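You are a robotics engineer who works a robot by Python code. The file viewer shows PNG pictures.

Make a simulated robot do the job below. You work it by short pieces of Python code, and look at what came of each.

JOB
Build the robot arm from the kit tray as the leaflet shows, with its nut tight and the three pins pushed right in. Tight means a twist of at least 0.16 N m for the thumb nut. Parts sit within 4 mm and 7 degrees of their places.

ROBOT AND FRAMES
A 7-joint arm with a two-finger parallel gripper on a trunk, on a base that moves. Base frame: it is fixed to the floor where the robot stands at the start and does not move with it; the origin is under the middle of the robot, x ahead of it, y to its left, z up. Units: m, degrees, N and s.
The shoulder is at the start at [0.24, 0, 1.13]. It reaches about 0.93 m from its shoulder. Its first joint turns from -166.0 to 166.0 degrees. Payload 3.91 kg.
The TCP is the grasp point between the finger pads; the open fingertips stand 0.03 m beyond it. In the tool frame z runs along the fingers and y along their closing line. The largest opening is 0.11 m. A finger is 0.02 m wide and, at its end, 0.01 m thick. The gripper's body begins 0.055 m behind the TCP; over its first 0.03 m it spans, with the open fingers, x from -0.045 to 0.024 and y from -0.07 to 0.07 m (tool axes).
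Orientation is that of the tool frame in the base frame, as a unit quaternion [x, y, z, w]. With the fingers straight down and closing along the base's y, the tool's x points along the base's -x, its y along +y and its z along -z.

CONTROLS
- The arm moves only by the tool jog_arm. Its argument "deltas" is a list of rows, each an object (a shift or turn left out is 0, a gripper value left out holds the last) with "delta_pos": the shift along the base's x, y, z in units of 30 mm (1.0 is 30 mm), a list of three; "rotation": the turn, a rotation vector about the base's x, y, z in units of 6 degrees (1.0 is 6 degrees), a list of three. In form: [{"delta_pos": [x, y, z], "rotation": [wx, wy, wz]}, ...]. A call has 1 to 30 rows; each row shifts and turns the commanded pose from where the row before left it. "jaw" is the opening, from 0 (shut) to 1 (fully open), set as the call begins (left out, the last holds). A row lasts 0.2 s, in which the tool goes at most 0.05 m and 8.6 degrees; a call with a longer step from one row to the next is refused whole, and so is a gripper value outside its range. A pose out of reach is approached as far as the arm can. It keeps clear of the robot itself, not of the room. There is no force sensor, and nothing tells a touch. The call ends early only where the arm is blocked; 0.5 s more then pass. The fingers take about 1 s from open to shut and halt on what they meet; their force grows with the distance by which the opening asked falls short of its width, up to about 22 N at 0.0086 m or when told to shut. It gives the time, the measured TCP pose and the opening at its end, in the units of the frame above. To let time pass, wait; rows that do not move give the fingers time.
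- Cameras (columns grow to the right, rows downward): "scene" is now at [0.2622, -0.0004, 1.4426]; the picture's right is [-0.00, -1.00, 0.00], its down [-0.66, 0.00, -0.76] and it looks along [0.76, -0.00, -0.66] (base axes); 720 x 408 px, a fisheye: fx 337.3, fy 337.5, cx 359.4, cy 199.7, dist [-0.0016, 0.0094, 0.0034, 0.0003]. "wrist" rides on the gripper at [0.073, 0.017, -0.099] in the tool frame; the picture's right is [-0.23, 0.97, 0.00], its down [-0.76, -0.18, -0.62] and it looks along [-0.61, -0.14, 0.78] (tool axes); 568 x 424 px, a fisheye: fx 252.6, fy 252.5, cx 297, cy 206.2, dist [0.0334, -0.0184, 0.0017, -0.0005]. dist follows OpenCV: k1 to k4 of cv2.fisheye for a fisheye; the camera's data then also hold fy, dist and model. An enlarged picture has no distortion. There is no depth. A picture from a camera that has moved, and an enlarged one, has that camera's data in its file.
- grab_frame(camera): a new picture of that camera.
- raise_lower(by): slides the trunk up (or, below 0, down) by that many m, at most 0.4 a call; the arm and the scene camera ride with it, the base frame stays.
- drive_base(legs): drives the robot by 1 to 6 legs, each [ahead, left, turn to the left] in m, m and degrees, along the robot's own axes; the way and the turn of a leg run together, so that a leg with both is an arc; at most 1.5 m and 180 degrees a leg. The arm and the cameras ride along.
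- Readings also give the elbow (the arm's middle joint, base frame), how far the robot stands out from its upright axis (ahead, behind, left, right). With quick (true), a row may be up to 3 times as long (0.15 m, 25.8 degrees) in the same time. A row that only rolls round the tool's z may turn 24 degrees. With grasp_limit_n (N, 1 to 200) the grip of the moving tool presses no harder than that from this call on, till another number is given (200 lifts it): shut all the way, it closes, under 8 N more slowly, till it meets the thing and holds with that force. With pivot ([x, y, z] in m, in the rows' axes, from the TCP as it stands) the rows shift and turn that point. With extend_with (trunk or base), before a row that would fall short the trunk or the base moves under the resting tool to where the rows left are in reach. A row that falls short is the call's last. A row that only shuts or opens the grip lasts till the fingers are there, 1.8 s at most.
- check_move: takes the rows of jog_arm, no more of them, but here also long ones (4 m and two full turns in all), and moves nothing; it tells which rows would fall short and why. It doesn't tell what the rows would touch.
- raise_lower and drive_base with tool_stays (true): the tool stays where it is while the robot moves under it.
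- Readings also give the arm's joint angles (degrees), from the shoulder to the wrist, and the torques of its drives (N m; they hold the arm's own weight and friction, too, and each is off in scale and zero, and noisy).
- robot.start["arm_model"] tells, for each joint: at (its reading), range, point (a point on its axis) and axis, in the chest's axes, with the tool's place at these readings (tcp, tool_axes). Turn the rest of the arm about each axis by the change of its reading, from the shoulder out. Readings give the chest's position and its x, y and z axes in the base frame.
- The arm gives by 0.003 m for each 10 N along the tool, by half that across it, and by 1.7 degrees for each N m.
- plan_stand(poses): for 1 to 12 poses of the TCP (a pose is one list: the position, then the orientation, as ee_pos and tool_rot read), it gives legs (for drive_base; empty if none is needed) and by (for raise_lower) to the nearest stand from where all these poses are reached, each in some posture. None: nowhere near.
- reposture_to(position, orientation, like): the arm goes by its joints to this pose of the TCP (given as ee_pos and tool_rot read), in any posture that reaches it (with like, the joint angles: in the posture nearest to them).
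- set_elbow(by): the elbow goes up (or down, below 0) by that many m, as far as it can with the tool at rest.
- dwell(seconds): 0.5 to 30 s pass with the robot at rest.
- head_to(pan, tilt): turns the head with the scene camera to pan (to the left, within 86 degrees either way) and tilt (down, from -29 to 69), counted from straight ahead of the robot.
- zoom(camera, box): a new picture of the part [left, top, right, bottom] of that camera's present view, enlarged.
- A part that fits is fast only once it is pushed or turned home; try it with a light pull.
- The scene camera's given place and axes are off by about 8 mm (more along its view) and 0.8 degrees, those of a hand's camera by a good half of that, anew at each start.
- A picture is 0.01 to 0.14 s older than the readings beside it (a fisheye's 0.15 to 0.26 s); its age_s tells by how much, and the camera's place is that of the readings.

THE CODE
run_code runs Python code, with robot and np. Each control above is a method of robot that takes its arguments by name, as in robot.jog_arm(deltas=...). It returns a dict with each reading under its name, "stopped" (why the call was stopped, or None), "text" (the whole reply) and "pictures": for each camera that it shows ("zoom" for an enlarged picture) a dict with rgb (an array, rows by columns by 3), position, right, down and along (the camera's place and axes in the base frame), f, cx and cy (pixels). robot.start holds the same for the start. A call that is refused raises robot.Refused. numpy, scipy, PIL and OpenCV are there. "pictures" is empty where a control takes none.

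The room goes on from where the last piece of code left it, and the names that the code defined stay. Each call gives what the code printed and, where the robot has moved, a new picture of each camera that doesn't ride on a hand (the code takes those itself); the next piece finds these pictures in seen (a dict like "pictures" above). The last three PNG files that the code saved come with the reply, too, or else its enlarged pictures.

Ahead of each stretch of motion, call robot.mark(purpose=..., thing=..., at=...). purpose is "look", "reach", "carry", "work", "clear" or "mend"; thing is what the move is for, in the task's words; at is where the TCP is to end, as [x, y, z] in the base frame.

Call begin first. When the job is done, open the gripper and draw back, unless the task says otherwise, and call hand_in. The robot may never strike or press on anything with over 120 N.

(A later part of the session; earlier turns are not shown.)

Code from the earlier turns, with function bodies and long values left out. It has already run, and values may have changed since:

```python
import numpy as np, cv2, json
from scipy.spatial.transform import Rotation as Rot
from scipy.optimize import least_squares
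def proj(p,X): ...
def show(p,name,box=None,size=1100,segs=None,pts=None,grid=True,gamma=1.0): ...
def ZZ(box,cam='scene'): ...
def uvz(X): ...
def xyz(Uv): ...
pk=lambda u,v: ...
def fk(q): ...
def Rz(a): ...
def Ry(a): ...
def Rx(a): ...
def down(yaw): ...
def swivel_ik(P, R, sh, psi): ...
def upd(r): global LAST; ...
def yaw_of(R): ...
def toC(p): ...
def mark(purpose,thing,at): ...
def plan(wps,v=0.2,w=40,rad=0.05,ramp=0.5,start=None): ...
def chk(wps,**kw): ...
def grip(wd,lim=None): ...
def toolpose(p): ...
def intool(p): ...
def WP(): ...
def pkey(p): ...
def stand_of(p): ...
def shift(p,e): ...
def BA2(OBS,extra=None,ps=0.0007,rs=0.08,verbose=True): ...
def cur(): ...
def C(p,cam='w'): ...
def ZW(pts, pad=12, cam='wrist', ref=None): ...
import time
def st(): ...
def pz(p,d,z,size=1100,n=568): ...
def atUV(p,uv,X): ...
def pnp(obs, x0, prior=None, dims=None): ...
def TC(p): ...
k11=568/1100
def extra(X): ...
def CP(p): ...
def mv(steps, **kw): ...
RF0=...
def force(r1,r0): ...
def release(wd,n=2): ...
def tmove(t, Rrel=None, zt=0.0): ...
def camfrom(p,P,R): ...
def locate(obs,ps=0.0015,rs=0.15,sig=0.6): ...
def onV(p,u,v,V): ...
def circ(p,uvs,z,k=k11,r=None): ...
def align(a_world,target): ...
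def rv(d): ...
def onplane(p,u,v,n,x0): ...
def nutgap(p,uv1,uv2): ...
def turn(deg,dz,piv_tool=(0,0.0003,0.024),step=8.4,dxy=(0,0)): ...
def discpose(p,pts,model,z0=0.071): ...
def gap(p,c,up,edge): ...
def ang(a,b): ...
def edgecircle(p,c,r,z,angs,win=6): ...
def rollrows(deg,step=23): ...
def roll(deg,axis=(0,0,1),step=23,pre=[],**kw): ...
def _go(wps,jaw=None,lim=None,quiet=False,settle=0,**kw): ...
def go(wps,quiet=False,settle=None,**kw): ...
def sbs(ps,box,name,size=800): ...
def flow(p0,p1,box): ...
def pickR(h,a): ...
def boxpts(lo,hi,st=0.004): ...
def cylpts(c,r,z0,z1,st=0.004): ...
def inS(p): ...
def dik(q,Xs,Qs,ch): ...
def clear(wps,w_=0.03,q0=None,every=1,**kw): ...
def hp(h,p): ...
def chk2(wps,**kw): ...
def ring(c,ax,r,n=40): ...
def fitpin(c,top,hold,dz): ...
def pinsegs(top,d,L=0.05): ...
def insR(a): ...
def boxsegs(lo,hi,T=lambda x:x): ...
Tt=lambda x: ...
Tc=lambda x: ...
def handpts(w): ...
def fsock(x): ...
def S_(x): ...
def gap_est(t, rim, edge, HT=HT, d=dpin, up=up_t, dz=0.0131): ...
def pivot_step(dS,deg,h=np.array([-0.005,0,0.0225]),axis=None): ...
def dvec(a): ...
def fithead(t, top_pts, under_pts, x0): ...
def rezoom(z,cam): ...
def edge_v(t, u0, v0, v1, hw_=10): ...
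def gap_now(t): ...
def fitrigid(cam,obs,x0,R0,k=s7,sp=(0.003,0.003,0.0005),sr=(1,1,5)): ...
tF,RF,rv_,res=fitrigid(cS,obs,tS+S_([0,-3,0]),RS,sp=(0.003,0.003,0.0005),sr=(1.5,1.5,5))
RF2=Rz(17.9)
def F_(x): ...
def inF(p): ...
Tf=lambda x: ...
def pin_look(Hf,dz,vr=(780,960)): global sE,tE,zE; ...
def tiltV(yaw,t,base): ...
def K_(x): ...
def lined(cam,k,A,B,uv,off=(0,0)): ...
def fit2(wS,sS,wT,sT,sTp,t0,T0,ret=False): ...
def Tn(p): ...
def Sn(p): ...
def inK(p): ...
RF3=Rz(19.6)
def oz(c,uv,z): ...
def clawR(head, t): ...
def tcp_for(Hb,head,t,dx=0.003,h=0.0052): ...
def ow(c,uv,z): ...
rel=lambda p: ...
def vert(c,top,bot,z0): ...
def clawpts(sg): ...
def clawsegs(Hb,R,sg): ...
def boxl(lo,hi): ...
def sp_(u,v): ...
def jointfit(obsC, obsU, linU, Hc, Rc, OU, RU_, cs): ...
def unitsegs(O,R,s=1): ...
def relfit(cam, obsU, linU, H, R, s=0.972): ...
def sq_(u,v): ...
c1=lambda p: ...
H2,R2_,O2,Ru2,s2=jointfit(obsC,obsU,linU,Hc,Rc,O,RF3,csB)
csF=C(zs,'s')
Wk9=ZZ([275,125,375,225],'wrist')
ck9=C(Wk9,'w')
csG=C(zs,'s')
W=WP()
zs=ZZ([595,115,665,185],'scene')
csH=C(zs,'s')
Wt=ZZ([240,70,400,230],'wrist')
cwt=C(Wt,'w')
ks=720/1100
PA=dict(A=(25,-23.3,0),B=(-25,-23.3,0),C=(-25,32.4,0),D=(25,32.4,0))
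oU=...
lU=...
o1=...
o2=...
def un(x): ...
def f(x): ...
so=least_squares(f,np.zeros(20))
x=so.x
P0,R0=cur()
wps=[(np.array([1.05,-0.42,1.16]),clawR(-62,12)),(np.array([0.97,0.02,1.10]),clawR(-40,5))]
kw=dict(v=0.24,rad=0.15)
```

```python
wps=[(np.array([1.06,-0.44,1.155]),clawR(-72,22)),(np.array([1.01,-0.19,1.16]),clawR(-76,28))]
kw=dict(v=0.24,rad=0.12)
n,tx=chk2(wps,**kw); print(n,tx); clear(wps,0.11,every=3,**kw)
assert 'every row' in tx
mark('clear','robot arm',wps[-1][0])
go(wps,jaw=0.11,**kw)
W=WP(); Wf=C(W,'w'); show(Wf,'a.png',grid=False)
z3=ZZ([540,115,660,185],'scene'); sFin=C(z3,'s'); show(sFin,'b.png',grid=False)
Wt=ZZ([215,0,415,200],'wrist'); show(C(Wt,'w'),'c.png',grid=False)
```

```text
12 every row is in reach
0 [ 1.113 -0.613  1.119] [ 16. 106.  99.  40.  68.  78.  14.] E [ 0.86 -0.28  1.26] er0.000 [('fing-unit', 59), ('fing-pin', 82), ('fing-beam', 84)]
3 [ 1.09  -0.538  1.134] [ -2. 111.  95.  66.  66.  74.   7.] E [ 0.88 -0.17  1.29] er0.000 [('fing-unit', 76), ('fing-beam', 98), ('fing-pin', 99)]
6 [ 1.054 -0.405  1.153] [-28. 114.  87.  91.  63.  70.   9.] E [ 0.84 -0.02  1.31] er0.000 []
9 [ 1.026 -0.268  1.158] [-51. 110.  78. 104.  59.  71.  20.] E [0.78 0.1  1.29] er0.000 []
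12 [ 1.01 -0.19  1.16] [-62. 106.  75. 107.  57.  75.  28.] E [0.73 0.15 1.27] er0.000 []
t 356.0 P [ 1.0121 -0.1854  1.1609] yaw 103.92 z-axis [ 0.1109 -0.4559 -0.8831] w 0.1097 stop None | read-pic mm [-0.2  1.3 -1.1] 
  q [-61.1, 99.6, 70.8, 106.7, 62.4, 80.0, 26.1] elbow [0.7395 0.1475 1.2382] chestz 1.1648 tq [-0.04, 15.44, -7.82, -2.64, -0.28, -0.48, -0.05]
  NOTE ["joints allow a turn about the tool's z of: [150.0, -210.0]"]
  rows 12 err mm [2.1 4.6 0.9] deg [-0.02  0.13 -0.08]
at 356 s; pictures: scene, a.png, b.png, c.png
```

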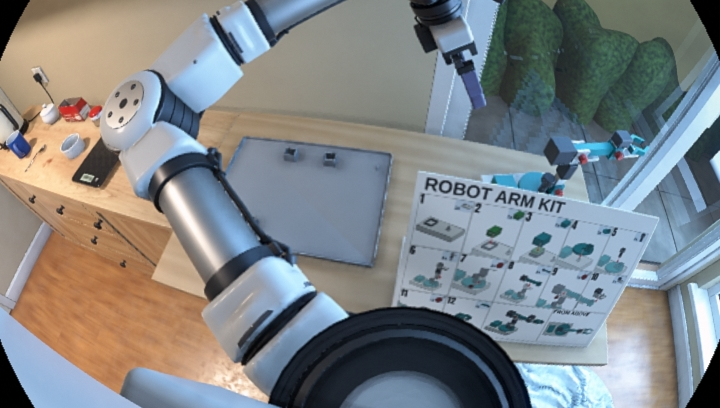

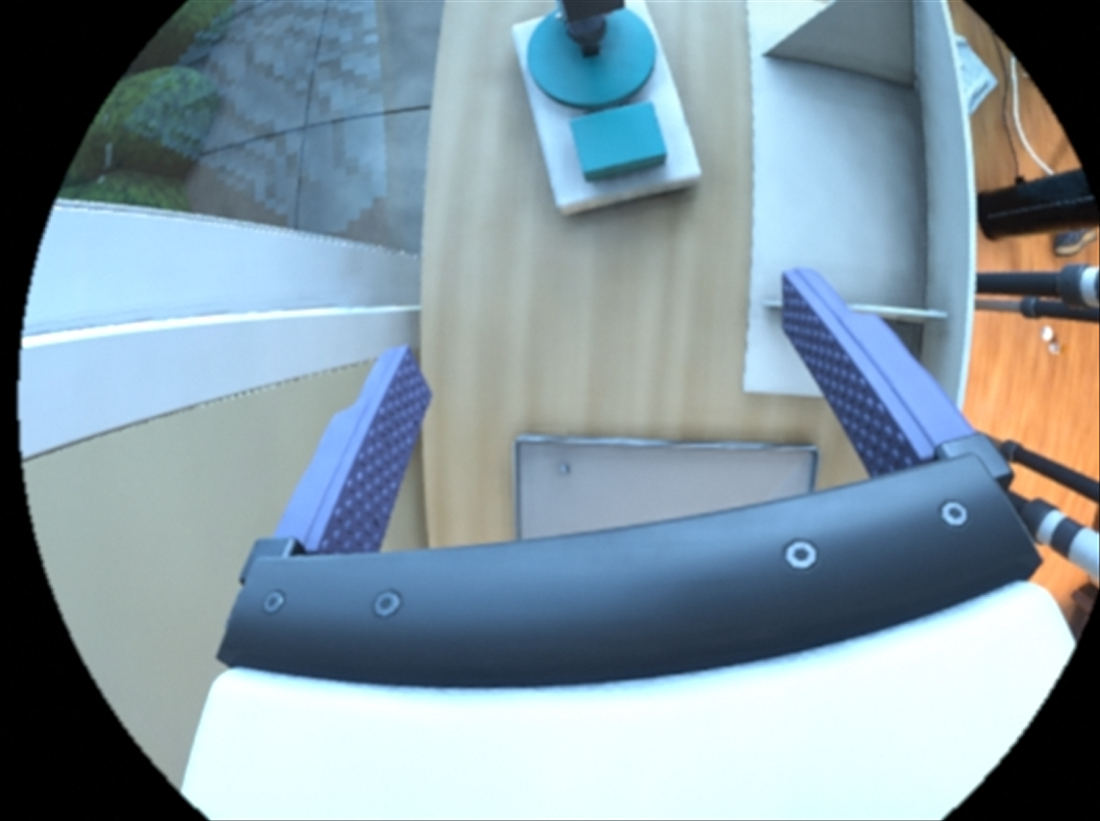

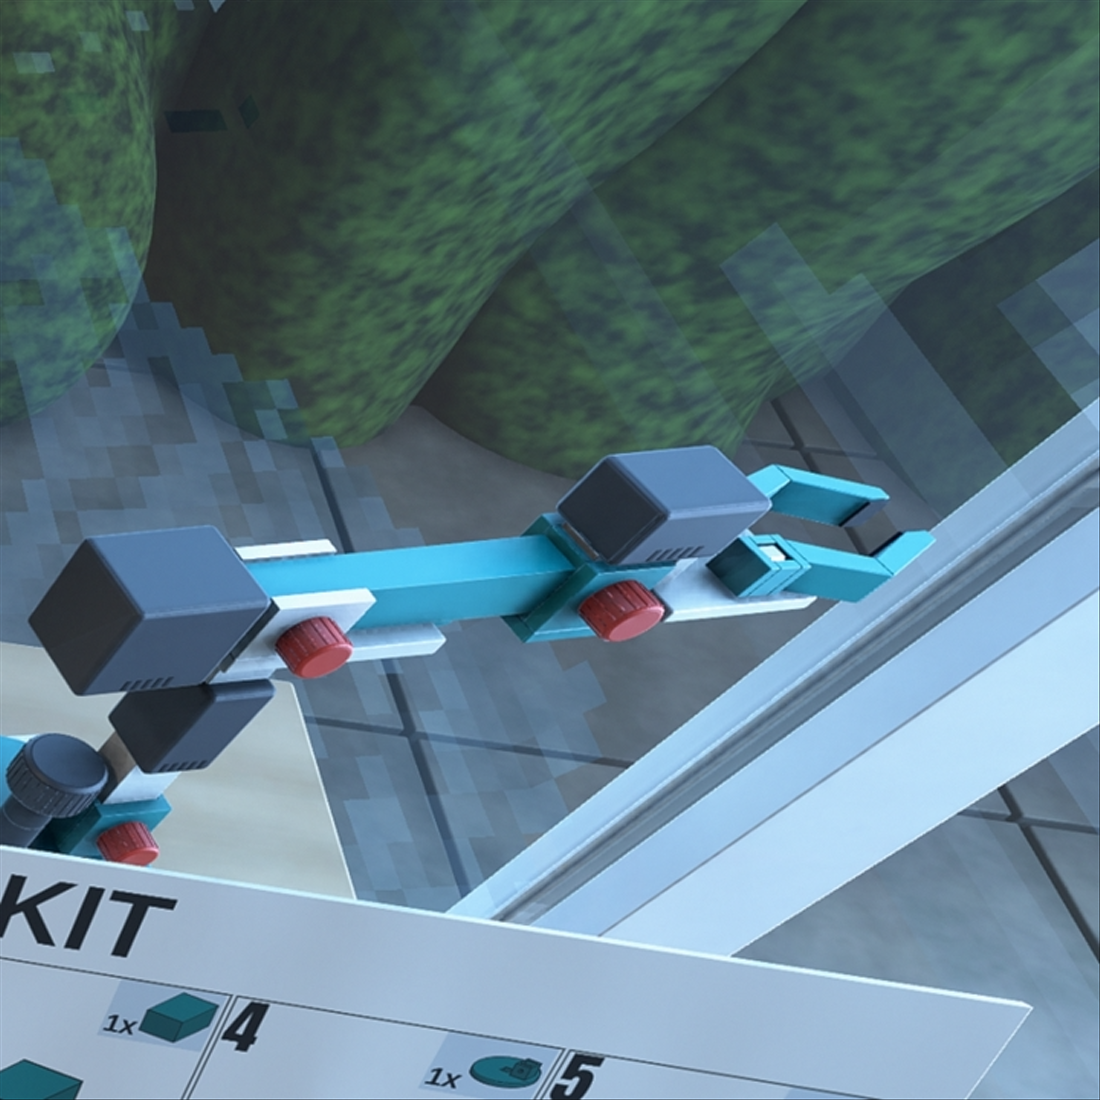

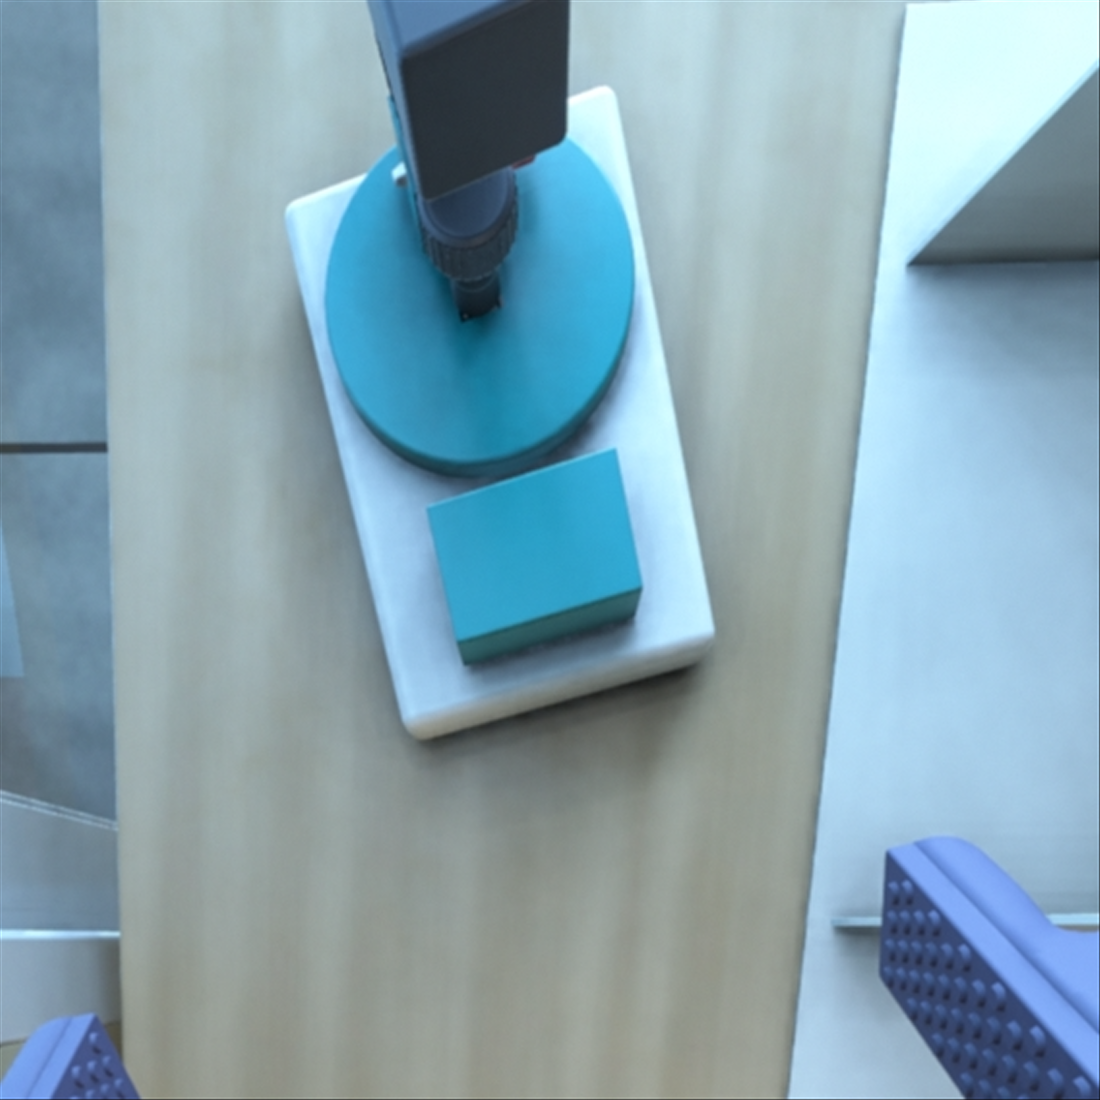

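```python
cfw=C(Wt,'w')
ang=lambda a,b:np.degrees(np.arctan2(*(b-a)[1::-1]))
for zt_ in (0.833,0.837):
    pts=[ow(cfw,u,zt_) for u in ((287,222),(402,715),(614,100),(714,628),(300,203),(598,87),(425,722),(705,640))]
    print(zt_,'long edges',ang(pts[0],pts[1])-90,ang(pts[2],pts[3])-90,'short',ang(pts[5],pts[4]),ang(pts[7],pts[6]),'centre',np.mean(pts,0).round(4))
cv=[ow(cfw,u,0.865) for u in ((427,509),(615,449),(642,587),(457,642))]; print('cover',ang(cv[1],cv[0]),ang(cv[2],cv[3]),ang(cv[0],cv[3])-90,ang(cv[1],cv[2])-90)
cwn=[ow(cfw,u,z) for u,z in (((405,58),1.0205),((545,0),1.0205))]; print('counterweight',ang(cwn[1],cwn[0]))
Wq=ZZ([275,15,335,75],'wrist'); show(C(Wq,'w'),'a.png',grid=False,gamma=0.7)
zq=ZZ([525,165,585,200],'scene'); cq=C(zq,'s'); show(cq,'b.png',grid=False,gamma=0.8)
zs=ZZ([612,138,652,178],'scene'); csI=C(zs,'s'); show(csI,'c.png',grid=False,gamma=0.8)
print('motor',flow(csG,csI,[130,130,330,270]),'first hub',flow(csG,csI,[290,245,440,335]),'second tip',flow(csG,csI,[480,165,575,230]))
print([ (k,globals()[k]) for k in ('RF','RF0','RF2') ], ang(np.zeros(3),RF2[:,0]), ang(np.zeros(3),RF[:,0]), ang(np.zeros(3),RF0[:,0]))
```

```text
0.833 long edges 16.087770056752703 16.507713878543072 short 16.866163420358177 16.62970891035702 centre [ 1.0375 -0.4099  0.833 ]
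0.837 long edges 16.087770056752632 16.507713878543044 short 16.86616342035813 16.629708910357028 centre [ 1.0373 -0.4081  0.837 ]
cover 16.248846075682568 16.28647020518941 16.28658209798074 16.305827527449168
counterweight 17.229543296383536
motor [-7.4944  6.508 ] first hub [-7.1573  5.8491] second tip [-5.9296  8.1669]
[('RF', array([[ 0.9514, -0.3076,  0.0116],
       [ 0.3076,  0.9515, -0.0019],
       [-0.0104,  0.0054,  0.9999]])), ('RF0', array([[ 1.    ,  0.0094, -0.0013],
       [-0.0094,  1.    , -0.0001],
       [ 0.0012,  0.0001,  1.    ]])), ('RF2', array([[ 0.9516, -0.3074,  0.    ],
       [ 0.3074,  0.9516,  0.    ],
       [ 0.    ,  0.    ,  1.    ]]))] 17.900000000000002 17.918454487412607 -0.536653774548909
at 356 s; pictures: a.png, b.png, c.png
```

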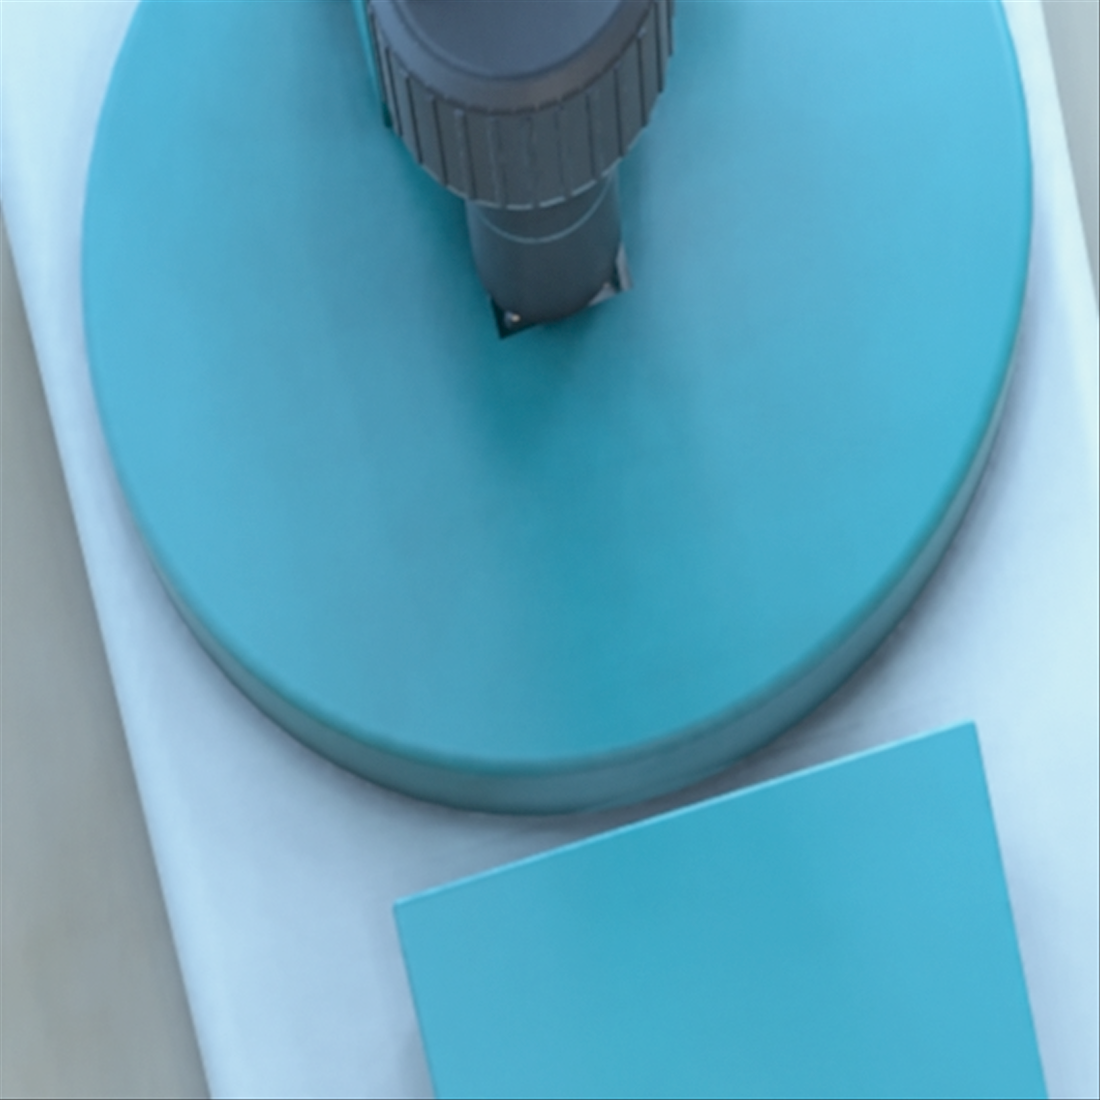

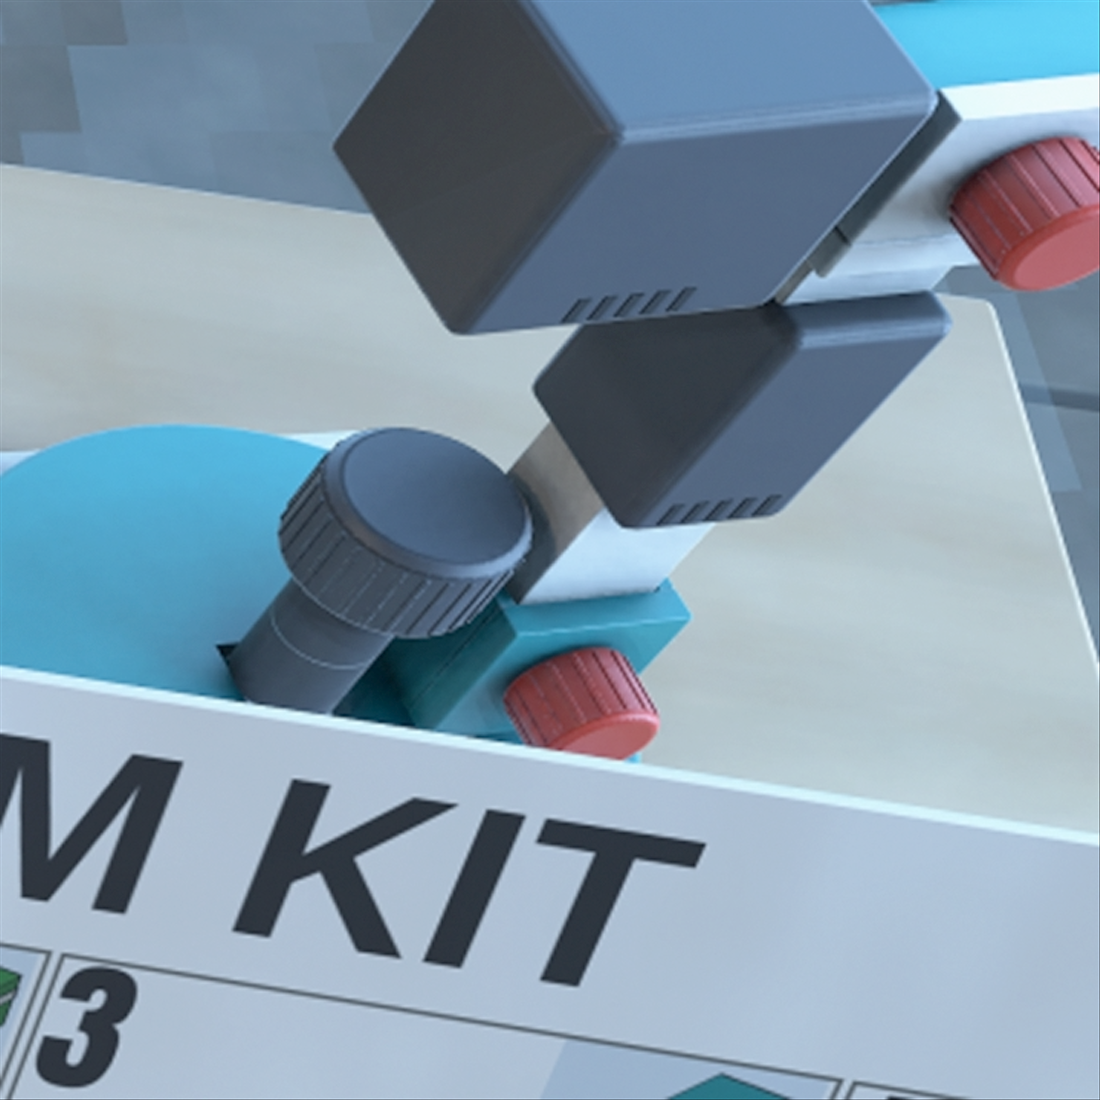

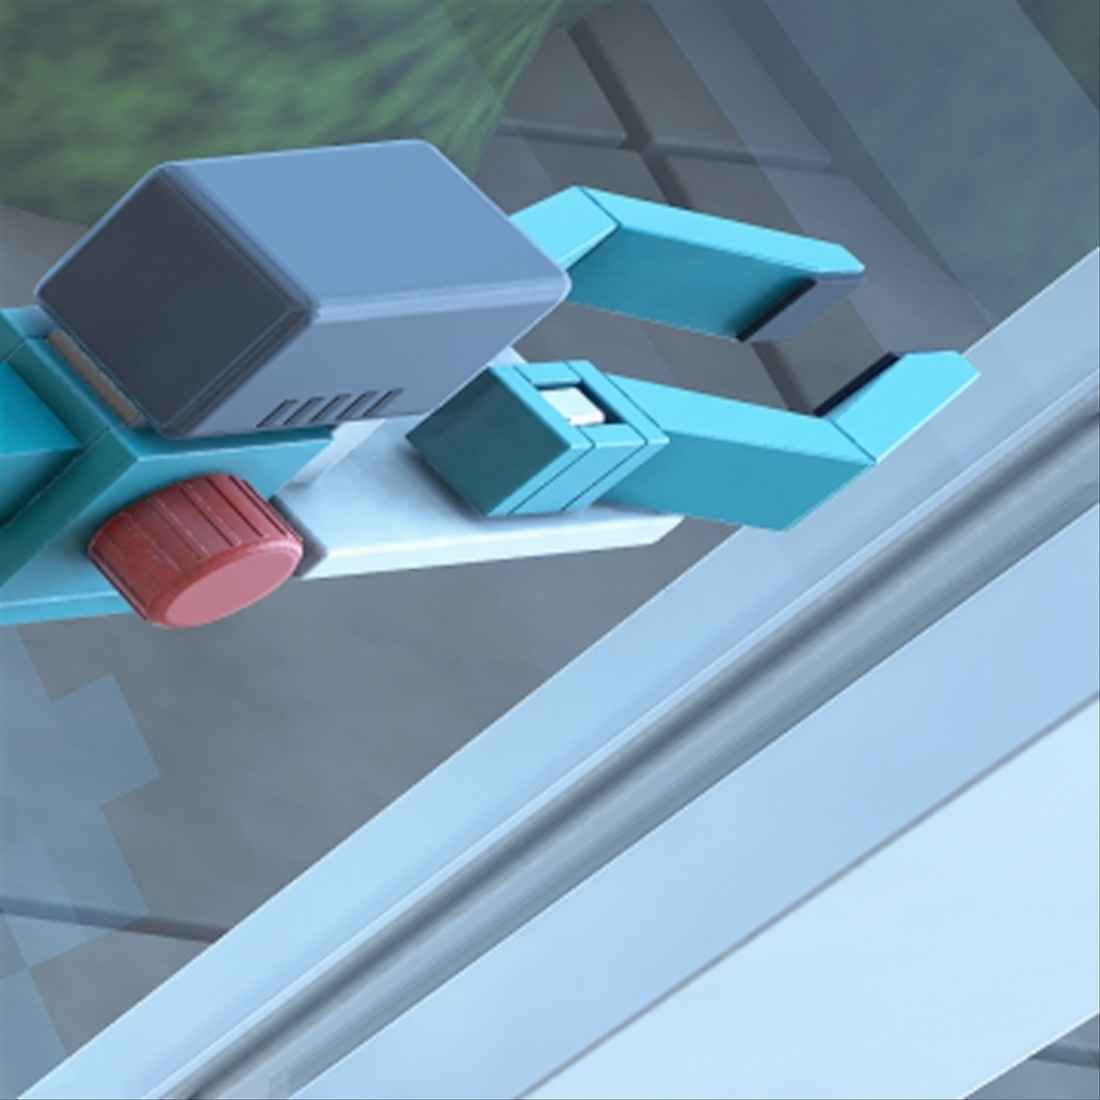

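Request:
hand_in()

```text
Handed in.
```

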